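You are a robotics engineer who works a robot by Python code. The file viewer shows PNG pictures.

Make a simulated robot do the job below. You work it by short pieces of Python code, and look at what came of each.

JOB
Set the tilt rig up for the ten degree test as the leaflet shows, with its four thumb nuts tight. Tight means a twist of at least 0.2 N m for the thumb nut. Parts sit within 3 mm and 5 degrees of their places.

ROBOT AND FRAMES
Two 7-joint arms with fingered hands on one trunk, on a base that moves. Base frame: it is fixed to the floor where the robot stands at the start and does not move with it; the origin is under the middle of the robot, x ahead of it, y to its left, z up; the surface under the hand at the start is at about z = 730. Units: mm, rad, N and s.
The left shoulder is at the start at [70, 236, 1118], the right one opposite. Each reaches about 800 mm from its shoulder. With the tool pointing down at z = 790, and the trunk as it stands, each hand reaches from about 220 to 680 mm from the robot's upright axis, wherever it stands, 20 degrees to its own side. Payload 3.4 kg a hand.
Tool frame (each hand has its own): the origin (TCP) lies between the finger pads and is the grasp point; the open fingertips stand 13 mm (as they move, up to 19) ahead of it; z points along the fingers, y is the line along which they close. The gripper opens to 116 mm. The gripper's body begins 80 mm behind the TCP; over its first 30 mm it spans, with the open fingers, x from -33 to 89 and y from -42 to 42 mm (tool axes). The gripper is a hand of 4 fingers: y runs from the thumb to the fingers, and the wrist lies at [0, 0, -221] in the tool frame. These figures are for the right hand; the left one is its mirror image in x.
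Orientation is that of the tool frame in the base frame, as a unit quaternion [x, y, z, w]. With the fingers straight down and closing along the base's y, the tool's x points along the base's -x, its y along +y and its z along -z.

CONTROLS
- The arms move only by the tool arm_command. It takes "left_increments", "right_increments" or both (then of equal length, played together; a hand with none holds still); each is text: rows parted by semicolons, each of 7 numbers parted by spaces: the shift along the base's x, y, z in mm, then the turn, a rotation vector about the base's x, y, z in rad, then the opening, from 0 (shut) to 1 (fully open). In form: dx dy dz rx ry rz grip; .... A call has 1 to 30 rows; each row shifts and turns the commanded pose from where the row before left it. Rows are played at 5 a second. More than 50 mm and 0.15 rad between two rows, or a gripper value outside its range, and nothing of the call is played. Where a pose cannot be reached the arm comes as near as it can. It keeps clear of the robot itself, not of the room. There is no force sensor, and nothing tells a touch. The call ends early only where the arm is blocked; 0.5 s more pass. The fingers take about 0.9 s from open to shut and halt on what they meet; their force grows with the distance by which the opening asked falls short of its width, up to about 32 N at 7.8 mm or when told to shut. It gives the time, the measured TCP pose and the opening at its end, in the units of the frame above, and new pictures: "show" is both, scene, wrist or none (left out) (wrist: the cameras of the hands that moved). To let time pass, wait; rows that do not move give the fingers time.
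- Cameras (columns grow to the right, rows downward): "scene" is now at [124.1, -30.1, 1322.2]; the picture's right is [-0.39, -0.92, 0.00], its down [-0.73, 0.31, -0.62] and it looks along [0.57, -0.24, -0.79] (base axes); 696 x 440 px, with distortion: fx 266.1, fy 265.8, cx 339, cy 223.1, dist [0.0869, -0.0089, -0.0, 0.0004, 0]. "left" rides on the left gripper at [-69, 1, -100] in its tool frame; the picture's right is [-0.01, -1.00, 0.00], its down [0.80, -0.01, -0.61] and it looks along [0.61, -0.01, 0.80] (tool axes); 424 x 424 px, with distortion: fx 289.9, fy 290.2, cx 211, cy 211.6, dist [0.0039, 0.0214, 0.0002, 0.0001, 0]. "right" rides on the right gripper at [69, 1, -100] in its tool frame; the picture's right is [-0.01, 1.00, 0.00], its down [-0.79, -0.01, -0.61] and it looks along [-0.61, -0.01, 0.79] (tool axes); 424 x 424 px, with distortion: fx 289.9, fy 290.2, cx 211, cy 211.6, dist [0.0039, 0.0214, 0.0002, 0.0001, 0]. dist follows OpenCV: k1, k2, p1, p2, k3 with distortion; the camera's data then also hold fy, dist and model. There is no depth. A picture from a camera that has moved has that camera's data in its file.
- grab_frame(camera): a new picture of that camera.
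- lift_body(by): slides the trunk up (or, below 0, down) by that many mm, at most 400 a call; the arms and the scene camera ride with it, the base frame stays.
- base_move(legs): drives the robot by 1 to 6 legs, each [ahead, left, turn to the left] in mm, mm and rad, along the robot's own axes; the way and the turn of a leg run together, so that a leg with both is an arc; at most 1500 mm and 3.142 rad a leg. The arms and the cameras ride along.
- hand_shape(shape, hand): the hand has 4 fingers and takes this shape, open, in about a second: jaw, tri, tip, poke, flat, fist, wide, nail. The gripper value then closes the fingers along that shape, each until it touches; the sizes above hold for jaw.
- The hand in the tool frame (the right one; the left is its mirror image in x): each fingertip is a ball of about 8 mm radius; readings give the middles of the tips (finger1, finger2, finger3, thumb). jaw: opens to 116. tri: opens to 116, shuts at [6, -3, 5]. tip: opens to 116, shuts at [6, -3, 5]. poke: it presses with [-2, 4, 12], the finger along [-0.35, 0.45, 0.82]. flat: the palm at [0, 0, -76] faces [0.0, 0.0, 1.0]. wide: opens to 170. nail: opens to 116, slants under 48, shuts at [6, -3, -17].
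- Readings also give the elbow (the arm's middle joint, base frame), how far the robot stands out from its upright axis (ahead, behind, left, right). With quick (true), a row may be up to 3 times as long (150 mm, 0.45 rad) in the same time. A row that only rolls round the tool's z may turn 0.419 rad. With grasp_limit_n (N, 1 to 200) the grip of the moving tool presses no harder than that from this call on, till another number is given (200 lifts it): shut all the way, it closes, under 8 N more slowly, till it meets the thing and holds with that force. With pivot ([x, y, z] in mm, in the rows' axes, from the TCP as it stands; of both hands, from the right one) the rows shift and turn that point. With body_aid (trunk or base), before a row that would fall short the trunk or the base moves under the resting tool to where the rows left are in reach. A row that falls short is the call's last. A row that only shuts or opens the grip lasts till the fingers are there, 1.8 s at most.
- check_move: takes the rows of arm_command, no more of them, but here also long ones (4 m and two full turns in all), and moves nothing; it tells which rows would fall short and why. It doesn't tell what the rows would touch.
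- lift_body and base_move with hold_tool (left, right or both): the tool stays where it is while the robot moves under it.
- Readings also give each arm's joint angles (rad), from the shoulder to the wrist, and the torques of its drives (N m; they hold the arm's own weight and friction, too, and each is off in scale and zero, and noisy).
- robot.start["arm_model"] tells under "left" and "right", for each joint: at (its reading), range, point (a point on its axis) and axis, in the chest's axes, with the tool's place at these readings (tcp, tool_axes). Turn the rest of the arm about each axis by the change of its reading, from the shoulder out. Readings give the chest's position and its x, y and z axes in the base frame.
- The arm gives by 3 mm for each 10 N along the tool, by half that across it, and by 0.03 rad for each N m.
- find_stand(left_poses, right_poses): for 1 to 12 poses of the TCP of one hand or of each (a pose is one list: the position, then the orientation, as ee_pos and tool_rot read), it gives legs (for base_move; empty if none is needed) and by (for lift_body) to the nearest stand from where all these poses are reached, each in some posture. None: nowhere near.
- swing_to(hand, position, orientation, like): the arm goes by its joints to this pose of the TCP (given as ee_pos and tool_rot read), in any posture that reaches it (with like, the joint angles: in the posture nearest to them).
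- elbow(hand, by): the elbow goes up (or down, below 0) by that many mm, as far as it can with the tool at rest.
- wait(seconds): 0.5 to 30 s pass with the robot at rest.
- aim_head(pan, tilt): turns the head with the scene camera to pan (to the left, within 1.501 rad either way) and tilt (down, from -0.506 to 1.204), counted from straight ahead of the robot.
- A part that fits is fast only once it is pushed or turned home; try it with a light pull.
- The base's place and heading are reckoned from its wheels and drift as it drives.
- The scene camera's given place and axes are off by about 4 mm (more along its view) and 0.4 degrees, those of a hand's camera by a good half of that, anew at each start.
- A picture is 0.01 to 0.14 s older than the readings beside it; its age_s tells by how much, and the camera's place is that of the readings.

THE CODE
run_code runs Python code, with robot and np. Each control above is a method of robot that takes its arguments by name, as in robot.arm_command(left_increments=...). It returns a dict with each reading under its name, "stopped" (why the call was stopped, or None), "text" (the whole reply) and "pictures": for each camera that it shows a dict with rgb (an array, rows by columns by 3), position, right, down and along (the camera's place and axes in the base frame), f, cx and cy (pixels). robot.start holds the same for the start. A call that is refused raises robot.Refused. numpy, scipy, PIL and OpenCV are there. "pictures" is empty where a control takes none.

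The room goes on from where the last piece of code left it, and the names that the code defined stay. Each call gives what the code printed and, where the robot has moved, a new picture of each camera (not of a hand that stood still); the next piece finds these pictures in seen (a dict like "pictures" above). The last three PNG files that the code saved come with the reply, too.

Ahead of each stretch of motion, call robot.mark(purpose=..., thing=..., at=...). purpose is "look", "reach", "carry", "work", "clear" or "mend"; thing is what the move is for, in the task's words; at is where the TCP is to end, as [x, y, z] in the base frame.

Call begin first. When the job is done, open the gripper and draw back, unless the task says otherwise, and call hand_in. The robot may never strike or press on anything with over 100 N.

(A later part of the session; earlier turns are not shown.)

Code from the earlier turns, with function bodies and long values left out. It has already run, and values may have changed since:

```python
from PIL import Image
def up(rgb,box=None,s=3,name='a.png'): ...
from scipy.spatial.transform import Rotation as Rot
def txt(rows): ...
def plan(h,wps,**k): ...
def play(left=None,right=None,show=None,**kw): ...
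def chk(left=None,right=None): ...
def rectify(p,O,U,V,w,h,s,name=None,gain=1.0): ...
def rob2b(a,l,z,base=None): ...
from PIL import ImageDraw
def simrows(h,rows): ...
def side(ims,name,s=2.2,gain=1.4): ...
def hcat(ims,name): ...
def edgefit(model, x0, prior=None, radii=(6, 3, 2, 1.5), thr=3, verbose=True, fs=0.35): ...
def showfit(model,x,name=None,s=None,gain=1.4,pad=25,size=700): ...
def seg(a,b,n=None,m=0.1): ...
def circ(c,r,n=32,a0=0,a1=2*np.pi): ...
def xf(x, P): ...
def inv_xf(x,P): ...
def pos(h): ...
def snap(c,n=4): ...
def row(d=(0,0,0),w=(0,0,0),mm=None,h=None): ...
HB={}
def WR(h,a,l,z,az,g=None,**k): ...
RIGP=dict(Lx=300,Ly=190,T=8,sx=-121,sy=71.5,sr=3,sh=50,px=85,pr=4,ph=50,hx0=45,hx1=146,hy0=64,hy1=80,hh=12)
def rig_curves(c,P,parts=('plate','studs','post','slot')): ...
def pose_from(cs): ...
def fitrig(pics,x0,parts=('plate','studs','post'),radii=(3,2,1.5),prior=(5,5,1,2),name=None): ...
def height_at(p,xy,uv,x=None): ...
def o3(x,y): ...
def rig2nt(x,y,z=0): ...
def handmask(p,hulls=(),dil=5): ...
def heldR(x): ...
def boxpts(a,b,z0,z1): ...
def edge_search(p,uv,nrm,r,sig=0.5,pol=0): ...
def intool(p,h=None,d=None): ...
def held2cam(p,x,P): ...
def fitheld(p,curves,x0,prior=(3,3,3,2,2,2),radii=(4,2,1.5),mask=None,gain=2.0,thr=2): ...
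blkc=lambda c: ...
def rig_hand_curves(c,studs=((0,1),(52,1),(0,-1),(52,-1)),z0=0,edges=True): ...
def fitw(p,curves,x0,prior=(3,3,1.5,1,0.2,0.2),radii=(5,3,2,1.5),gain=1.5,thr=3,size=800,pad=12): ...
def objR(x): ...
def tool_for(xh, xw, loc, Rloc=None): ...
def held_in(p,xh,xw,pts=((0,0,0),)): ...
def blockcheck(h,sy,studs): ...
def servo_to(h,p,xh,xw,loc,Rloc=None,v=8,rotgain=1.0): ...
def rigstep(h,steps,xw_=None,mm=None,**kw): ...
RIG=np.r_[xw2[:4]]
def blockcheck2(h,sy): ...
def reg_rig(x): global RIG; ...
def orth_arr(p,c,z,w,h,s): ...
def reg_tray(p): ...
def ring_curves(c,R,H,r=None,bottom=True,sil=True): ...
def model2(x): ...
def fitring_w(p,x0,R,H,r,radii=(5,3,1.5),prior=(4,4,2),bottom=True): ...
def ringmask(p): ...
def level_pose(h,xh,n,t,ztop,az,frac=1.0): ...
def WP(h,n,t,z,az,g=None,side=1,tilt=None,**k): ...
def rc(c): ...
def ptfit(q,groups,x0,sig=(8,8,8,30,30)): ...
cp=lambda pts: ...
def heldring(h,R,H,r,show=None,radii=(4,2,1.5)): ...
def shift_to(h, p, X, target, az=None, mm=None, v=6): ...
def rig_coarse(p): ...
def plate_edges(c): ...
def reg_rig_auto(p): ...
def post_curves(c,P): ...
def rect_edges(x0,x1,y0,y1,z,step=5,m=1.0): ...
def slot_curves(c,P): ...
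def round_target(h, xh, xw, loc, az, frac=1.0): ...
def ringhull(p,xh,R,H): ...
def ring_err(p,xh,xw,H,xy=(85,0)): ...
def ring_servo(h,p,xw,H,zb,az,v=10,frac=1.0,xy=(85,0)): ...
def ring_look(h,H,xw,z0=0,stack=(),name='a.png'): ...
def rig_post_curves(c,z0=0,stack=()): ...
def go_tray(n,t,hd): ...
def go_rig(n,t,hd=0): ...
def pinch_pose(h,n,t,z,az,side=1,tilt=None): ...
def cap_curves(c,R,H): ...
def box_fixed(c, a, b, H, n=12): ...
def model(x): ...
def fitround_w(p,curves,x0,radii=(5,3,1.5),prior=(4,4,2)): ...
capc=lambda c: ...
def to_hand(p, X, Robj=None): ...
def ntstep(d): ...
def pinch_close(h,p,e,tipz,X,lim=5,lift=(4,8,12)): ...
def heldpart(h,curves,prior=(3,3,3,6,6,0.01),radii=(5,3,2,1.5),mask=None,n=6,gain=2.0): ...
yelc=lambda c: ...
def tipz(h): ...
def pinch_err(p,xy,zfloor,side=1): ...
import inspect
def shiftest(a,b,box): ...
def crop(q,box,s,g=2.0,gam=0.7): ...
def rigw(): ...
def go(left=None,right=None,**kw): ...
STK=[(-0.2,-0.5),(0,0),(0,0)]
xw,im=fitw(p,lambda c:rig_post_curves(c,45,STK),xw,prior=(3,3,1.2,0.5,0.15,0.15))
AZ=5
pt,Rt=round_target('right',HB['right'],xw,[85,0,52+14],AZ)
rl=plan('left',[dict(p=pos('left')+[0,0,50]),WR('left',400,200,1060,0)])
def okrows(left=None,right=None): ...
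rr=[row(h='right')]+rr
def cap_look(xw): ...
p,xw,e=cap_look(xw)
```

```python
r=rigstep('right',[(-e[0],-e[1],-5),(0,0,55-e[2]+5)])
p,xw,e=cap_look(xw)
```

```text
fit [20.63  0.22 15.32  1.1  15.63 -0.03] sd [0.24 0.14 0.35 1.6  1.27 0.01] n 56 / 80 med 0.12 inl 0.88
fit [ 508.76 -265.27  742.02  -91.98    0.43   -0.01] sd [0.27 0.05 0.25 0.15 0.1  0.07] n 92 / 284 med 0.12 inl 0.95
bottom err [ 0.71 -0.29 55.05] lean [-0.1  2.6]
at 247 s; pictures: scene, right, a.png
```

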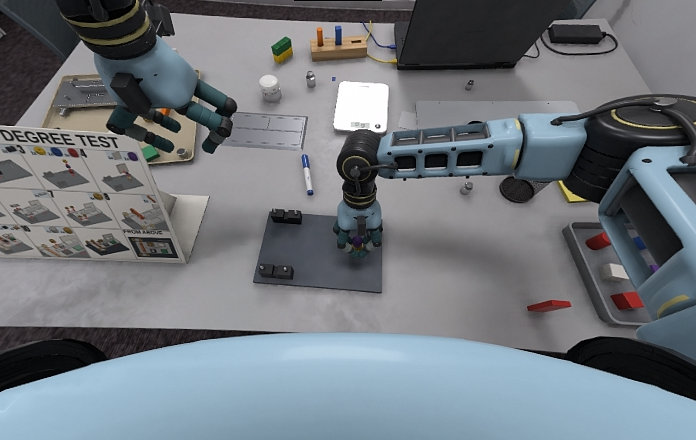

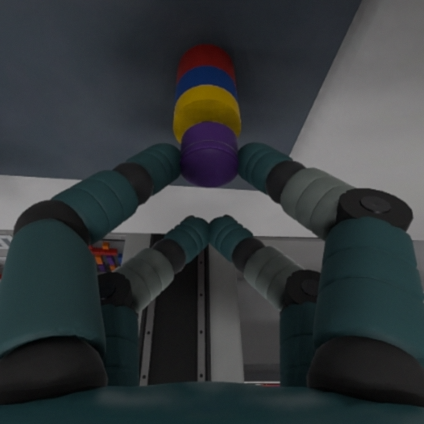

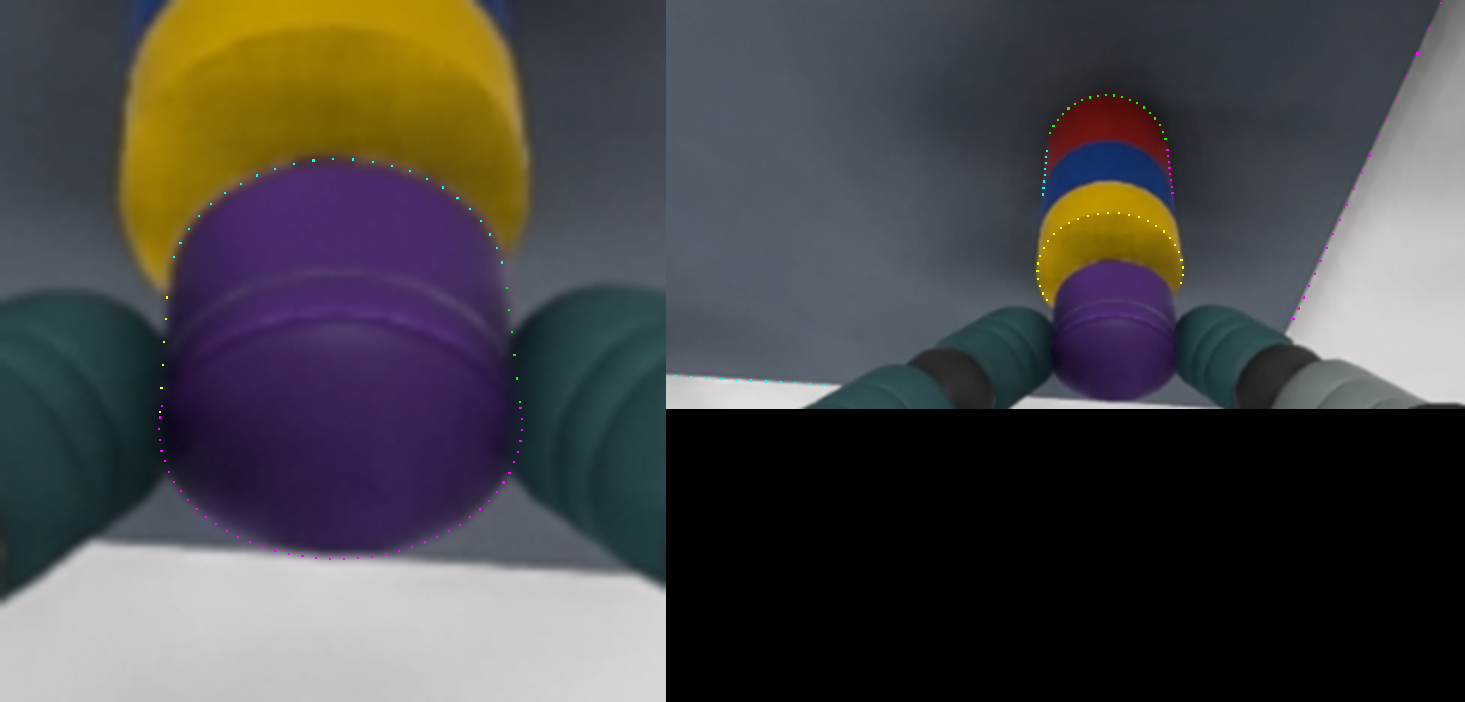

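```python
HB['right']=np.array([21.0,0.45,14.4,0.3,18.6,0])
P,_=held_in(p,HB['right'],xw);e=P[0]-[85,0,0];print(e)
r=rigstep('right',[(-e[0],-e[1],-1),(0,0,-3),(0,0,-3),(0,0,45.3-e[2]+7)])
p,xw,e=cap_look(xw)
```

```text
[ 0.85  0.38 55.81]
fit [21.11  0.57 14.85 -0.78 18.82  0.  ] sd [0.24 0.12 0.36 1.37 1.07 0.01] n 58 / 80 med 0.11 inl 0.98
fit [ 508.39 -265.19  742.1   -91.89    0.51    0.01] sd [0.26 0.05 0.23 0.15 0.09 0.07] n 88 / 284 med 0.11 inl 0.97
bottom err [-0.12  0.12 45.38] lean [-1.6 -0.7]
at 248 s; pictures: scene, right, a.png
```

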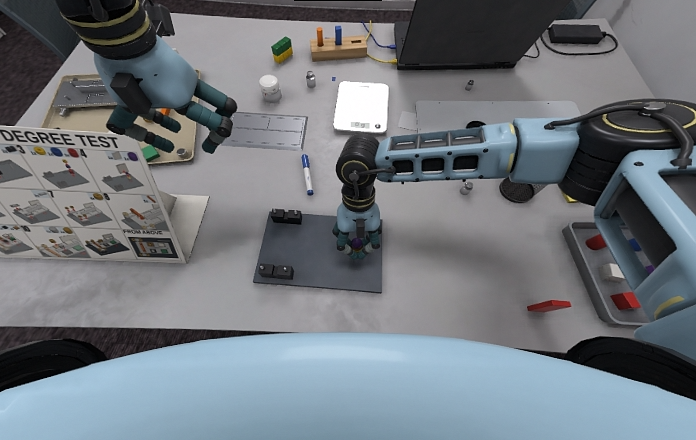

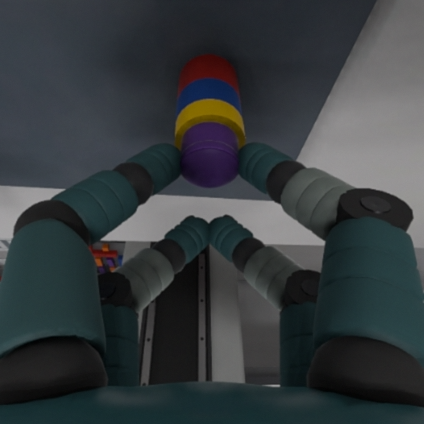

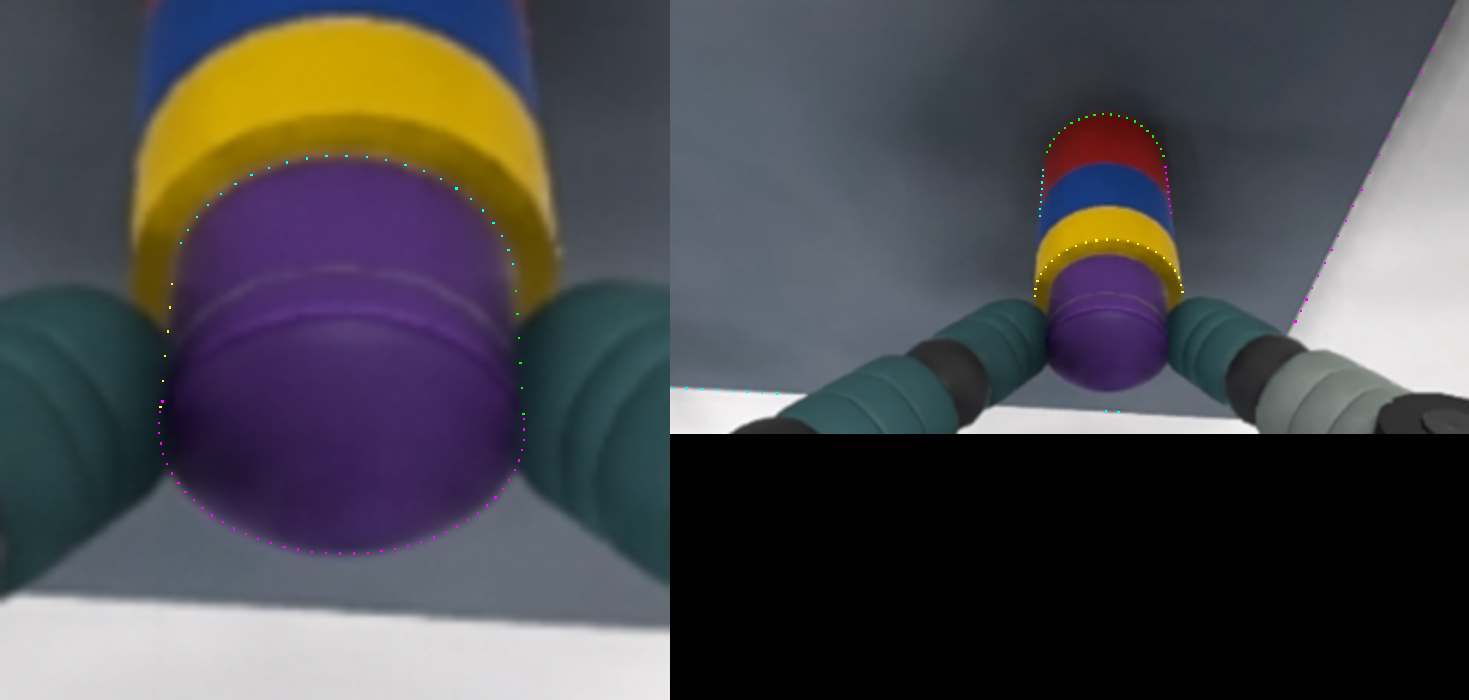

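```python
r=play(right=[row((0,0,-1.2),h='right'),row(mm=44),row(mm=44),row(mm=44)])
p,xw,e=cap_look(xw)
pcap=p
robot.mark(purpose='clear',thing='purple cap',at=list(map(float,rob2b(400,-200,1080))))
rows=plan('right',[dict(p=pos('right')+[0,0,45],v=25),WR('right',400,-200,1080,0)])
r=go(right=rows)
ps=snap('scene',8);pr=snap('right',12);pl=snap('left',12)
up(ps['rgb'].astype(np.uint8),(240,190,400,310),6,'b.png')
side([pl,pr],'c.png')
```

```text
fit [21.22  0.93 13.63  0.71 18.47 -0.  ] sd [0.18 0.08 0.27 0.51 0.87 0.01] n 80 / 80 med 0.06 inl 0.98
fit [ 509.95 -267.01  741.95  -91.84    0.31    0.  ] sd [0.26 0.06 0.23 0.14 0.06 0.07] n 100 / 284 med 0.14 inl 0.94
bottom err [-0.34  0.4  44.98] lean [-0.2 -0.3]
at 252 s; pictures: scene, right, a.png, b.png, c.png
```

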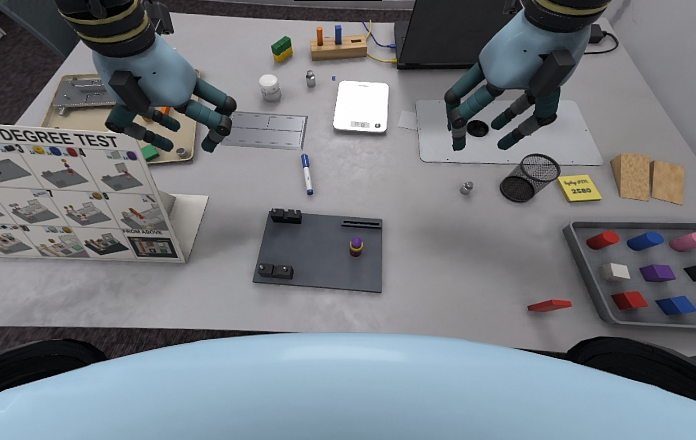

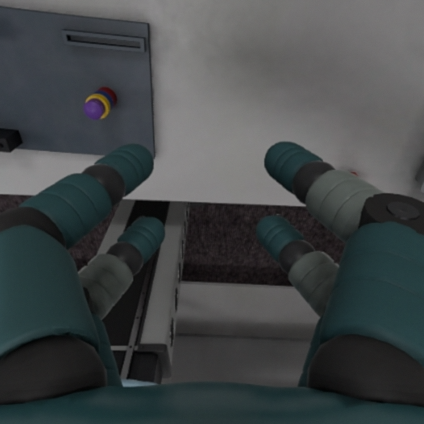

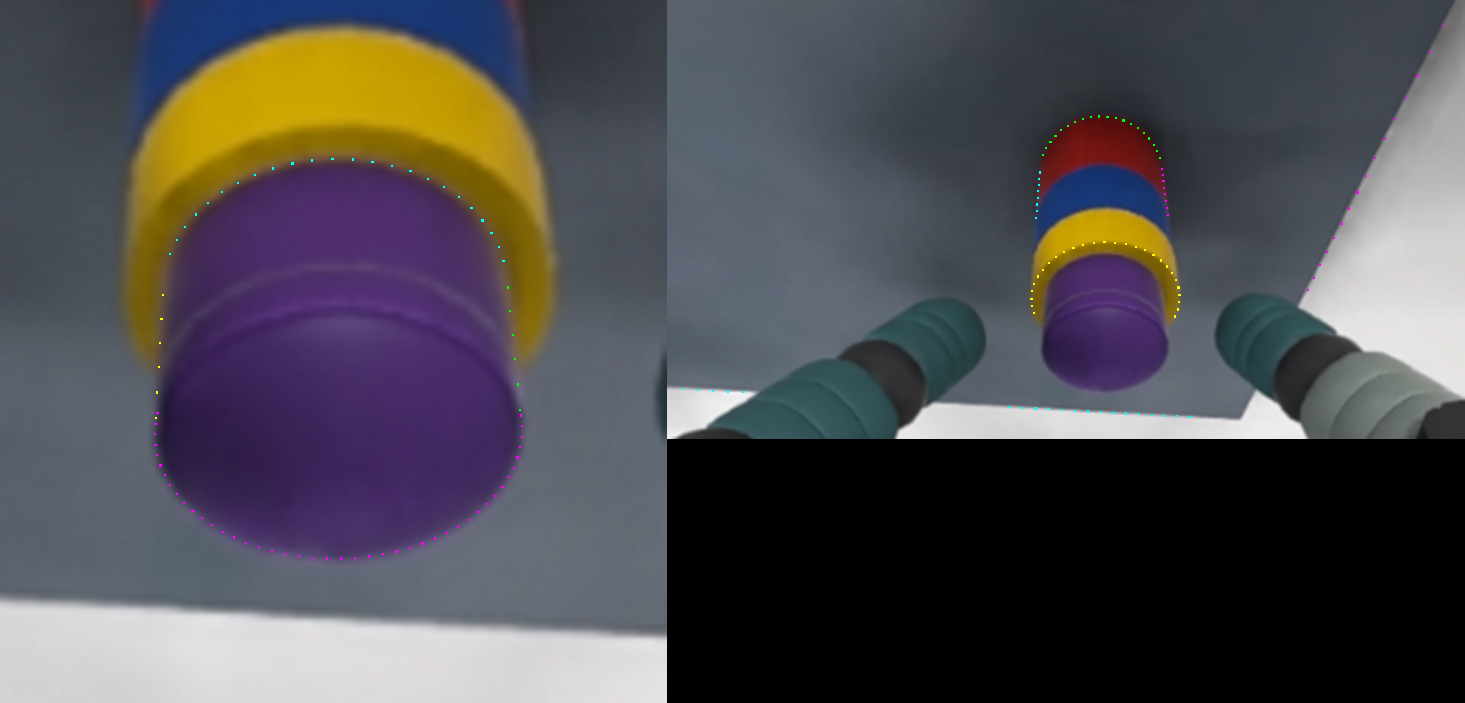

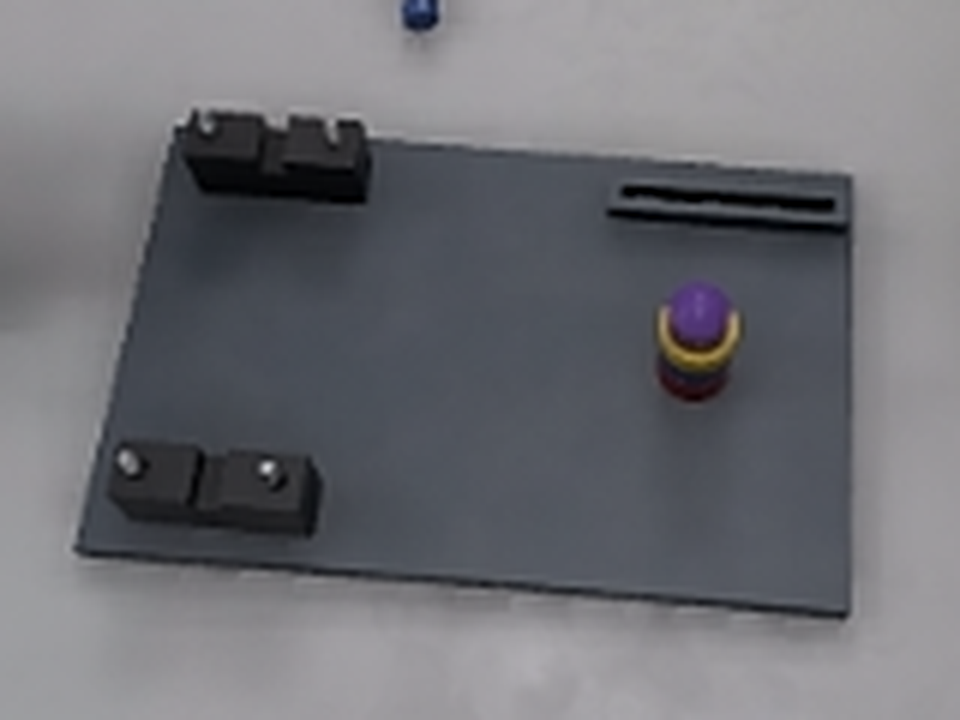

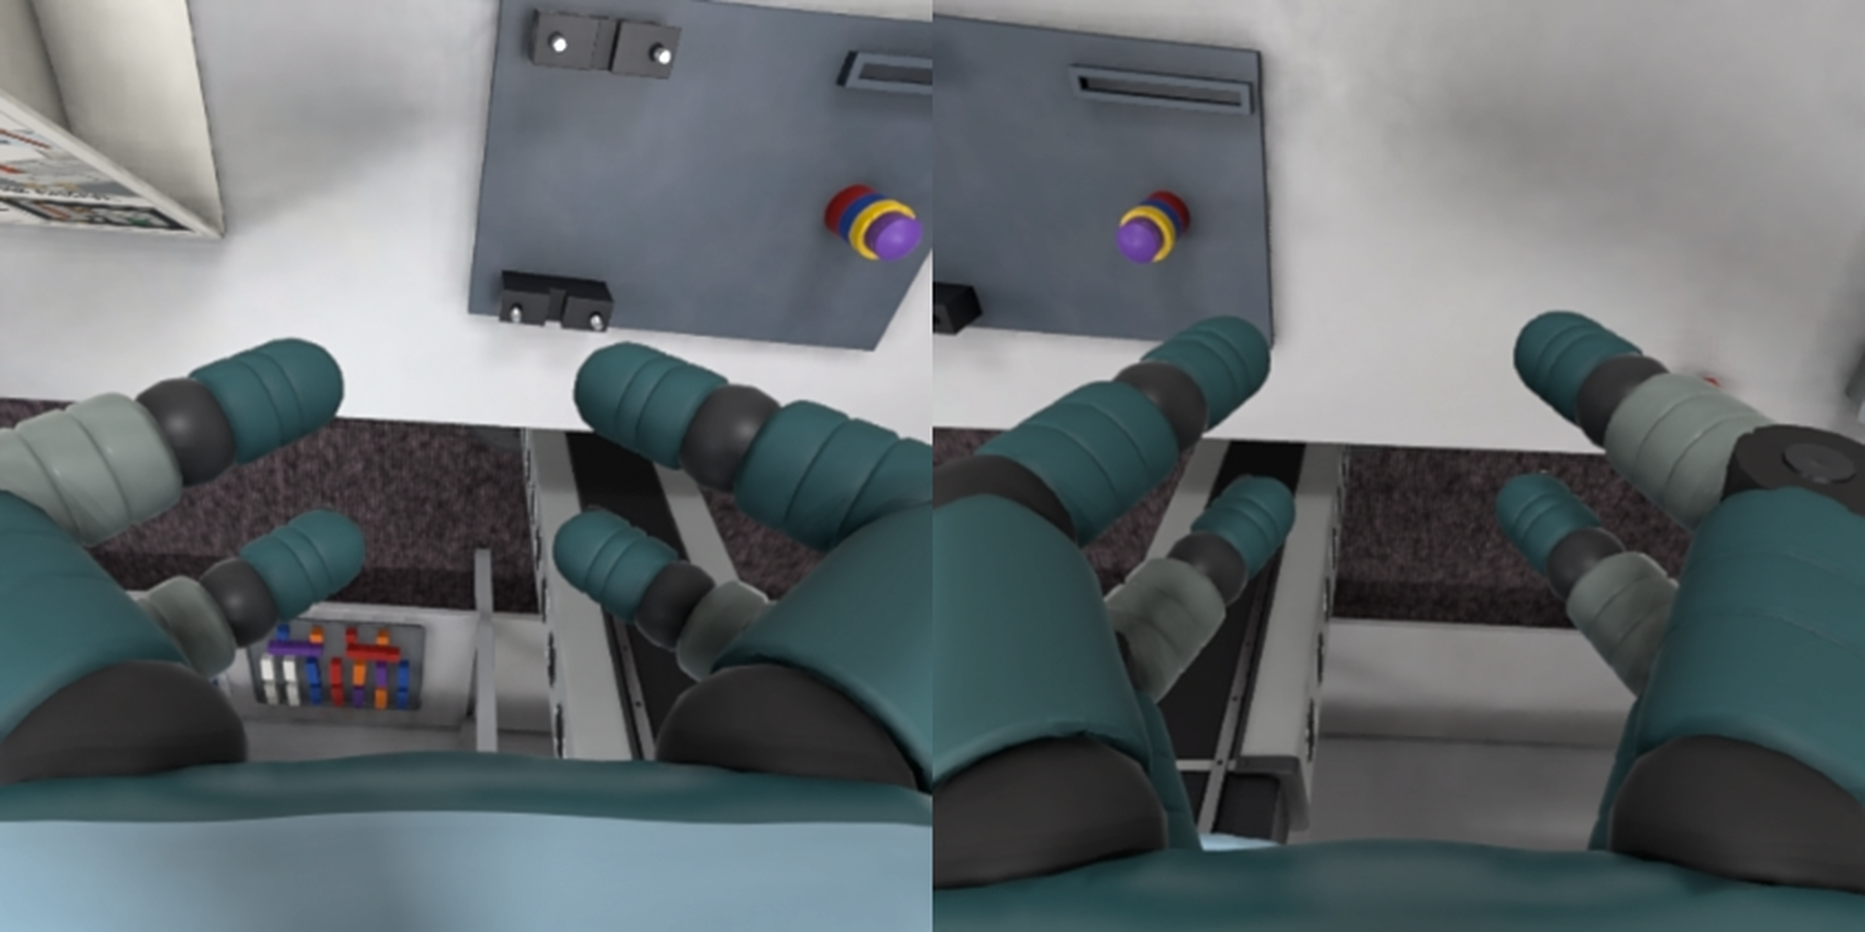

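```python
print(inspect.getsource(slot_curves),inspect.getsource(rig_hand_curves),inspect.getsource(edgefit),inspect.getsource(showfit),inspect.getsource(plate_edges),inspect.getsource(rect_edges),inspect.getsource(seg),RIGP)
XS={}
for q in (pr,pl):
    handmask(q,dil=3)
    XS[q['cam']],im=fitw(q,lambda c:plate_edges(c)+[circ([85,0,45],15,24),circ([85,0,0],15,12,np.arctan2(c[1],c[0]-85)-1.2,np.arctan2(c[1],c[0]-85)+1.2)],np.r_[RIG,0,0],prior=(4,4,2,1,0.3,0.3))
XS['scene'],im=fitw(ps,plate_edges,np.r_[RIG,0,0],prior=(4,4,0.5,1,0.05,0.05))
def rigortho(q,x,c,z,w,h,s,gain=1.5):
    R=objR(x);im=rectify(q,xf(x,[[c[0]-w/2,c[1]+h/2,z]])[0],R.apply([1,0,0]),R.apply([0,-1,0]),w,h,s,None,gain);im=Image.fromarray(im);d=ImageDraw.Draw(im)
    for gx in np.arange(np.ceil((c[0]-w/2)/10)*10,c[0]+w/2,10):
        X=(gx-c[0]+w/2)*s;d.line([X,0,X,6],fill=(0,255,255));d.text((X+2,4),'%d'%gx,fill=(0,255,255))
        for gy in np.arange(np.ceil((c[1]-h/2)/10)*10,c[1]+h/2,10):
            Y=(c[1]+h/2-gy)*s;d.point([X,Y],fill=(0,255,255));d.line([X-2,Y,X+2,Y],fill=(0,255,255))
    for gy in np.arange(np.ceil((c[1]-h/2)/10)*10,c[1]+h/2,10): d.text((2,(c[1]+h/2-gy)*s),'%d'%gy,fill=(0,255,255))
    return im
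def vcat(ims,name):
    o=Image.new('RGB',(max(i.width for i in ims),sum(i.height for i in ims)));y=0
    for i in ims:o.paste(i,(0,y));y+=i.height
    o.save(name)
vcat([rigortho(q,XS[q['cam']],(95,72),12,130,44,9) for q in (pr,pl,ps)],'a.png')
```

```text
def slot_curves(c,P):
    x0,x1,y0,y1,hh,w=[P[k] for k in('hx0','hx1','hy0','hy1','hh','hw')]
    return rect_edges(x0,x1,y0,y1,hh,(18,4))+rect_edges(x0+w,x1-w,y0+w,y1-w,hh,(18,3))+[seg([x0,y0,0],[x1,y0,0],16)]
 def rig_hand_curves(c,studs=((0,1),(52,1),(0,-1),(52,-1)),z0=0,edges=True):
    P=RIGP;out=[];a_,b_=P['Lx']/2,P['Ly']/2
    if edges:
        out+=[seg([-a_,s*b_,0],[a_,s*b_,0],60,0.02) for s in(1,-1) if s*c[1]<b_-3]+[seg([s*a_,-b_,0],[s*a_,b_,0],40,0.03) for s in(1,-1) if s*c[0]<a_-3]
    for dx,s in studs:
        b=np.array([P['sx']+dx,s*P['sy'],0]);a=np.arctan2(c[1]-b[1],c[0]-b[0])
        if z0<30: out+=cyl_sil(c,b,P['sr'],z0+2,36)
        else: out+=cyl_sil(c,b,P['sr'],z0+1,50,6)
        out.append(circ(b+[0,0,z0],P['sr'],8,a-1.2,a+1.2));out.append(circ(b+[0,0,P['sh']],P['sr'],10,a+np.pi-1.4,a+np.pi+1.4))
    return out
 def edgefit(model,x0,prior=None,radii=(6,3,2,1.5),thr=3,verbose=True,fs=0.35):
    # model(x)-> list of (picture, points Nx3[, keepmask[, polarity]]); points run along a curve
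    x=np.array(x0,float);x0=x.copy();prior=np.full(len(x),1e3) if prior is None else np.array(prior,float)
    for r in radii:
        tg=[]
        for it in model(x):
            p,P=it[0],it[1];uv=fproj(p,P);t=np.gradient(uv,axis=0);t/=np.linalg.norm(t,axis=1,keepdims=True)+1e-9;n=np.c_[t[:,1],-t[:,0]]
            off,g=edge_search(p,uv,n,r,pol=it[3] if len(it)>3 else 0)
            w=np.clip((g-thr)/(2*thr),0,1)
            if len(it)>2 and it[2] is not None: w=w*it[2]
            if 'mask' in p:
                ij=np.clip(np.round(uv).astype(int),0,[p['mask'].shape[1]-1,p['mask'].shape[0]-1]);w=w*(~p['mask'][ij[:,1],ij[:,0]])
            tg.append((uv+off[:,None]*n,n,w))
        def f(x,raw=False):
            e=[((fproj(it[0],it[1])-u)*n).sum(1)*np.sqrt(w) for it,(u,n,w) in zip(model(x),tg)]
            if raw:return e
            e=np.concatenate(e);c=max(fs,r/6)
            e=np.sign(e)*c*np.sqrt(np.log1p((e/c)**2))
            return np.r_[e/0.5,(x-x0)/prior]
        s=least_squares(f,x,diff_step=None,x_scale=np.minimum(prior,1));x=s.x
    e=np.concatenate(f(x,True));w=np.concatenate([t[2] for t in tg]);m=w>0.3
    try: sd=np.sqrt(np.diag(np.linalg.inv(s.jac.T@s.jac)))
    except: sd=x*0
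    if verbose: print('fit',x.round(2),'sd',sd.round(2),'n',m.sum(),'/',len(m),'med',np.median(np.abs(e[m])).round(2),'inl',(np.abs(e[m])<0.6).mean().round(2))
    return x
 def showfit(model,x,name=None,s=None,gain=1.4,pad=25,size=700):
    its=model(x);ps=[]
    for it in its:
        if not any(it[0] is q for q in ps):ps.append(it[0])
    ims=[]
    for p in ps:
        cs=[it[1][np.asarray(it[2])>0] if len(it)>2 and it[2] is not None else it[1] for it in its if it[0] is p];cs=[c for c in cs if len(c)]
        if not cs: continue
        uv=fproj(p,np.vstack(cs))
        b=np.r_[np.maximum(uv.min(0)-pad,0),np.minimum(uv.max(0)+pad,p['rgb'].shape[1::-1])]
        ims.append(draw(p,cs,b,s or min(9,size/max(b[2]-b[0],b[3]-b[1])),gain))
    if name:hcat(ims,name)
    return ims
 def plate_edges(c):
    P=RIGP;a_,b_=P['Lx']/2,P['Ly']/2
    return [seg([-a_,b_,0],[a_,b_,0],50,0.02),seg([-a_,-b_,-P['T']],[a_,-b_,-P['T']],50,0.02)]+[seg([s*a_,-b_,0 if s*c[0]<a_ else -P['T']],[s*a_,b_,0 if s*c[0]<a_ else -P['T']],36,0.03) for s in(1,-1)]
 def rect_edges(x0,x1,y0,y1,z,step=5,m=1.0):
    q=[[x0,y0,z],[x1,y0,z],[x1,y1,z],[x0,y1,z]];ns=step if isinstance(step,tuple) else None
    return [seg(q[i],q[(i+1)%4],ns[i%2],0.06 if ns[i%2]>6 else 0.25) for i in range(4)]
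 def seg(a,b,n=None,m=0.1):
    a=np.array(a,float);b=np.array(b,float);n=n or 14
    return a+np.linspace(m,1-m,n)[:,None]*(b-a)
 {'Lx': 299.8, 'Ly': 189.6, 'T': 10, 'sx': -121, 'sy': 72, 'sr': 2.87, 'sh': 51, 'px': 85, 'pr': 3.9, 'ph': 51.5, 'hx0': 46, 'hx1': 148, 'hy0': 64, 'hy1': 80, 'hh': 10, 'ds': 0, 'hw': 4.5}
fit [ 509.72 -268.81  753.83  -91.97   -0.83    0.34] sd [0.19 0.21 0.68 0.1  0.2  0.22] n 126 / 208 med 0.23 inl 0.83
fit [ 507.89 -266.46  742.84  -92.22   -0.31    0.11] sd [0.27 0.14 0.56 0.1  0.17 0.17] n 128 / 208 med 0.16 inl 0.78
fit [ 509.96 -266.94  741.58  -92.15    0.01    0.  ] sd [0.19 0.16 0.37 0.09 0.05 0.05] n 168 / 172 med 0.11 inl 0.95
at 252 s; pictures: a.png
```

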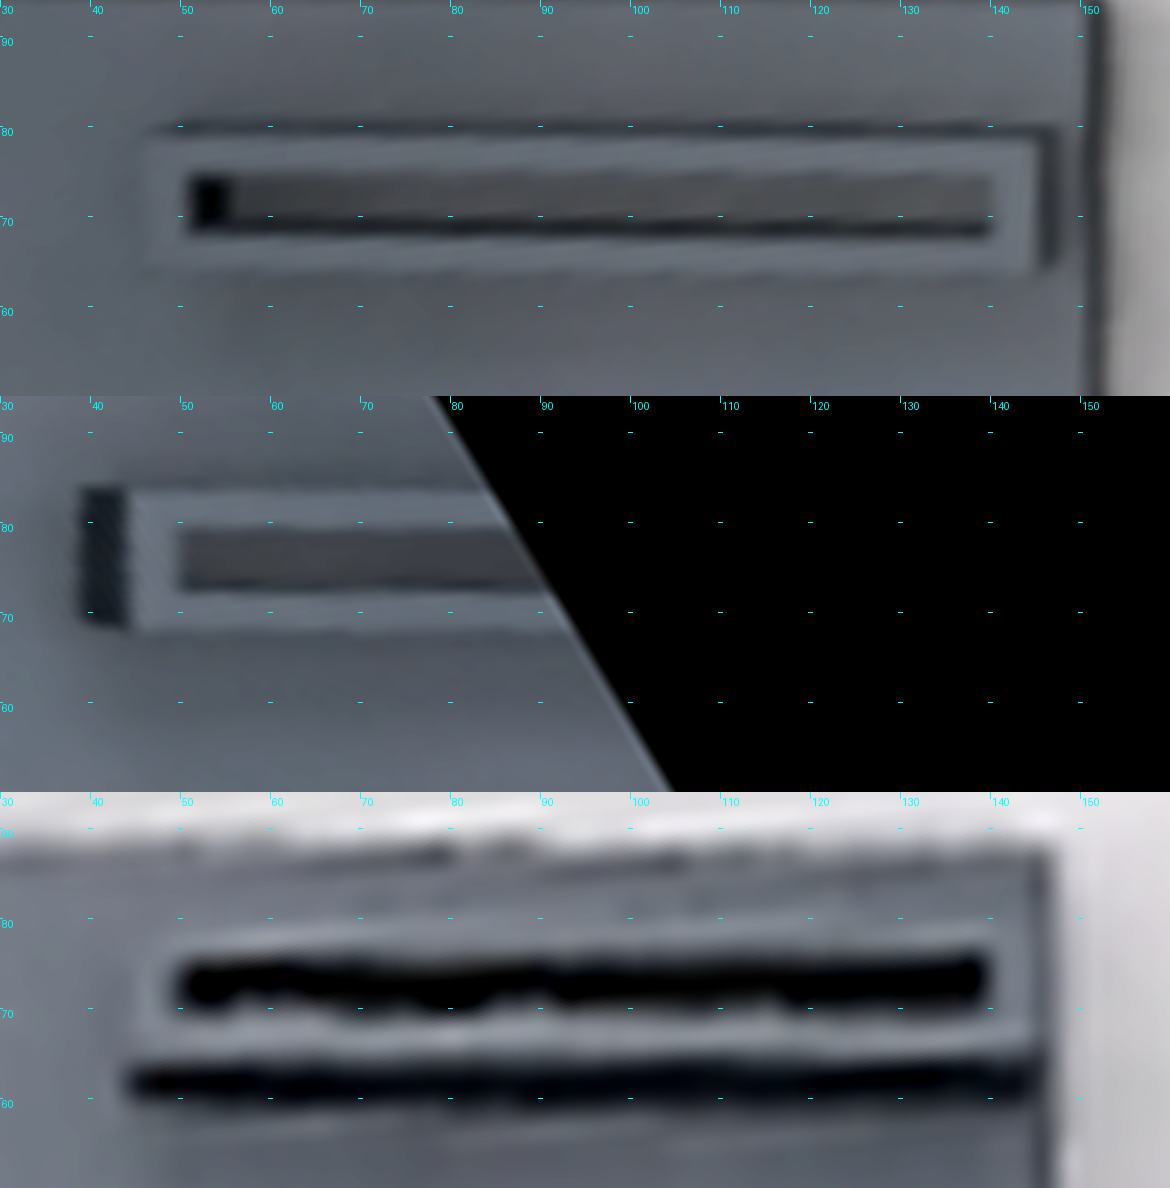

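```python
def plate_sil(c,T=10):
    a_,b_=RIGP['Lx']/2,RIGP['Ly']/2
    return [seg([-a_,s*b_,0 if s*c[1]<b_ else -T],[a_,s*b_,0 if s*c[1]<b_ else -T],60,0.02) for s in(1,-1)]+[seg([s*a_,-b_,0 if s*c[0]<a_ else -T],[s*a_,b_,0 if s*c[0]<a_ else -T],40,0.03) for s in(1,-1)]
def stack_curves(c):
    a=np.arctan2(c[1],c[0]-85);return [circ([85,0,45],15,16,a-1.5,a+1.5),circ([84.8,-0.5,0],15,14,a-1.2,a+1.2)]
def slotc(c,s):
    cx,cy,hh,li,wi,w=s
    out=rect_edges(cx-li/2,cx+li/2,cy-wi/2,cy+wi/2,hh,(18,3))+rect_edges(cx-li/2-w,cx+li/2+w,cy-wi/2-w,cy+wi/2+w,hh,(18,4))
    if c[1]<cy-wi/2-w-60: out.append(seg([cx-li/2-w,cy-wi/2-w,0],[cx+li/2+w,cy-wi/2-w,0],16))
    if c[0]<cx-li/2-w-60: out.append(seg([cx-li/2-w,cy-wi/2-w,0],[cx-li/2-w,cy+wi/2+w,0],5,0.2))
    if c[0]>cx+li/2+w+60: out.append(seg([cx+li/2+w,cy-wi/2-w,0],[cx+li/2+w,cy+wi/2+w,0],5,0.2))
    return out
for q in (pr,pl,ps):
    XS[q['cam']],im=fitw(q,lambda c:plate_sil(c)+stack_curves(c),np.r_[RIG,0,0],prior=(4,4,1.5,1,0.3,0.3),radii=(3,2,1.5))
def model(x):
    out=[]
    for i,q in enumerate((pr,pl,ps)):
        X=x[6+6*i:12+6*i];c=inv_xf(X,q['position'])
        out+=[(q,xf(X,C)) for C in plate_sil(c)+stack_curves(c)+slotc(c,x[:6])]
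    return out
x=edgefit(model,np.r_[95,74.5,10,91,7,4.5,XS['right'],XS['left'],XS['scene']],prior=[3,3,3,3,2,2]+[3,3,1.5,1,.3,.3]*3,radii=(2,1.5,1.2),thr=1.5)
SLOT=x[:6].copy()
for i,k in enumerate(('right','left','scene')): XS[k]=x[6+6*i:12+6*i]
vcat([rigortho(q,XS[q['cam']],(95,72),SLOT[2],130,44,9) for q in (pr,pl,ps)],'a.png')
```

```text
fit [ 508.43 -267.02  744.66  -92.11   -0.09   -0.23] sd [0.15 0.19 0.56 0.08 0.2  0.21] n 133 / 230 med 0.12 inl 0.95
fit [ 511.9  -266.57  742.86  -92.21    0.27   -0.11] sd [0.13 0.12 0.33 0.08 0.18 0.14] n 153 / 230 med 0.1 inl 0.92
fit [ 509.87 -266.91  741.92  -92.15   -0.01   -0.07] sd [0.22 0.18 0.54 0.1  0.2  0.22] n 224 / 230 med 0.11 inl 0.91
fit [  94.75   74.37    6.25   91.23    8.96    2.39  508.55 -267.26  745.52  -92.18    0.17   -0.36  511.98 -266.54  742.98  -92.2     0.3    -0.12  509.85 -266.91  741.9
  -92.17    0.03   -0.07] sd [0.22 0.11 0.41 0.45 0.18 0.13 0.15 0.18 0.52 0.08 0.19 0.2  0.12 0.12 0.32 0.08 0.18 0.14 0.22 0.17 0.52 0.1  0.2  0.2 ] n 736 / 974 med 0.13 inl 0.85
at 252 s; pictures: a.png
```

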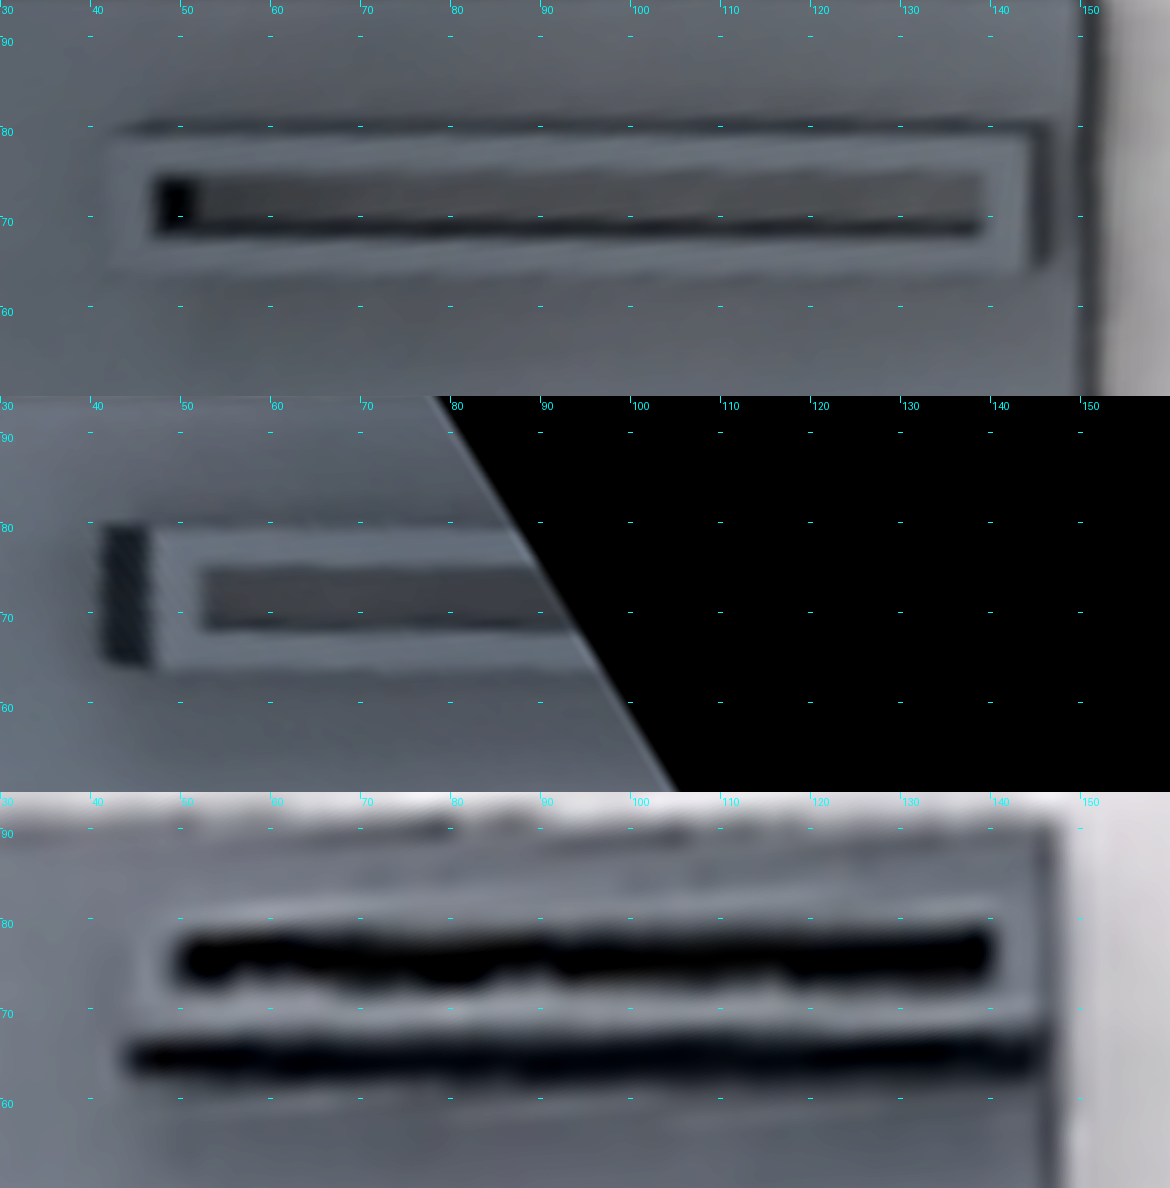

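```python
x=edgefit(model,np.r_[94.5,72,12,91,7,4.5,XS['right'],XS['left'],XS['scene']],prior=[2,2,2,2,1,1]+[3,3,1.5,1,.3,.3]*3,radii=(1.2,1.0,1.0),thr=1.5)
SLOT=x[:6].copy()
for i,k in enumerate(('right','left','scene')): XS[k]=x[6+6*i:12+6*i]
vcat([rigortho(q,XS[q['cam']],(95,72),SLOT[2],130,44,9) for q in (pr,pl,ps)],'a.png')
# the leaflet's card panel, from the scene camera
up(snap('scene',16)['rgb'].astype(np.uint8),(0,120,200,270),7,'b.png')
```

```text
fit [  94.46   71.99   11.93   92.25    7.43    3.82  508.55 -267.27  745.35  -92.14    0.09   -0.36  511.84 -266.52  742.83  -92.18    0.38   -0.19  509.82 -266.91  742.
  -92.18    0.09   -0.12] sd [0.24 0.1  0.41 0.44 0.15 0.11 0.15 0.18 0.51 0.07 0.18 0.2  0.12 0.12 0.32 0.08 0.16 0.13 0.22 0.17 0.52 0.1  0.19 0.2 ] n 732 / 974 med 0.12 inl 0.92
at 252 s; pictures: a.png, b.png
```

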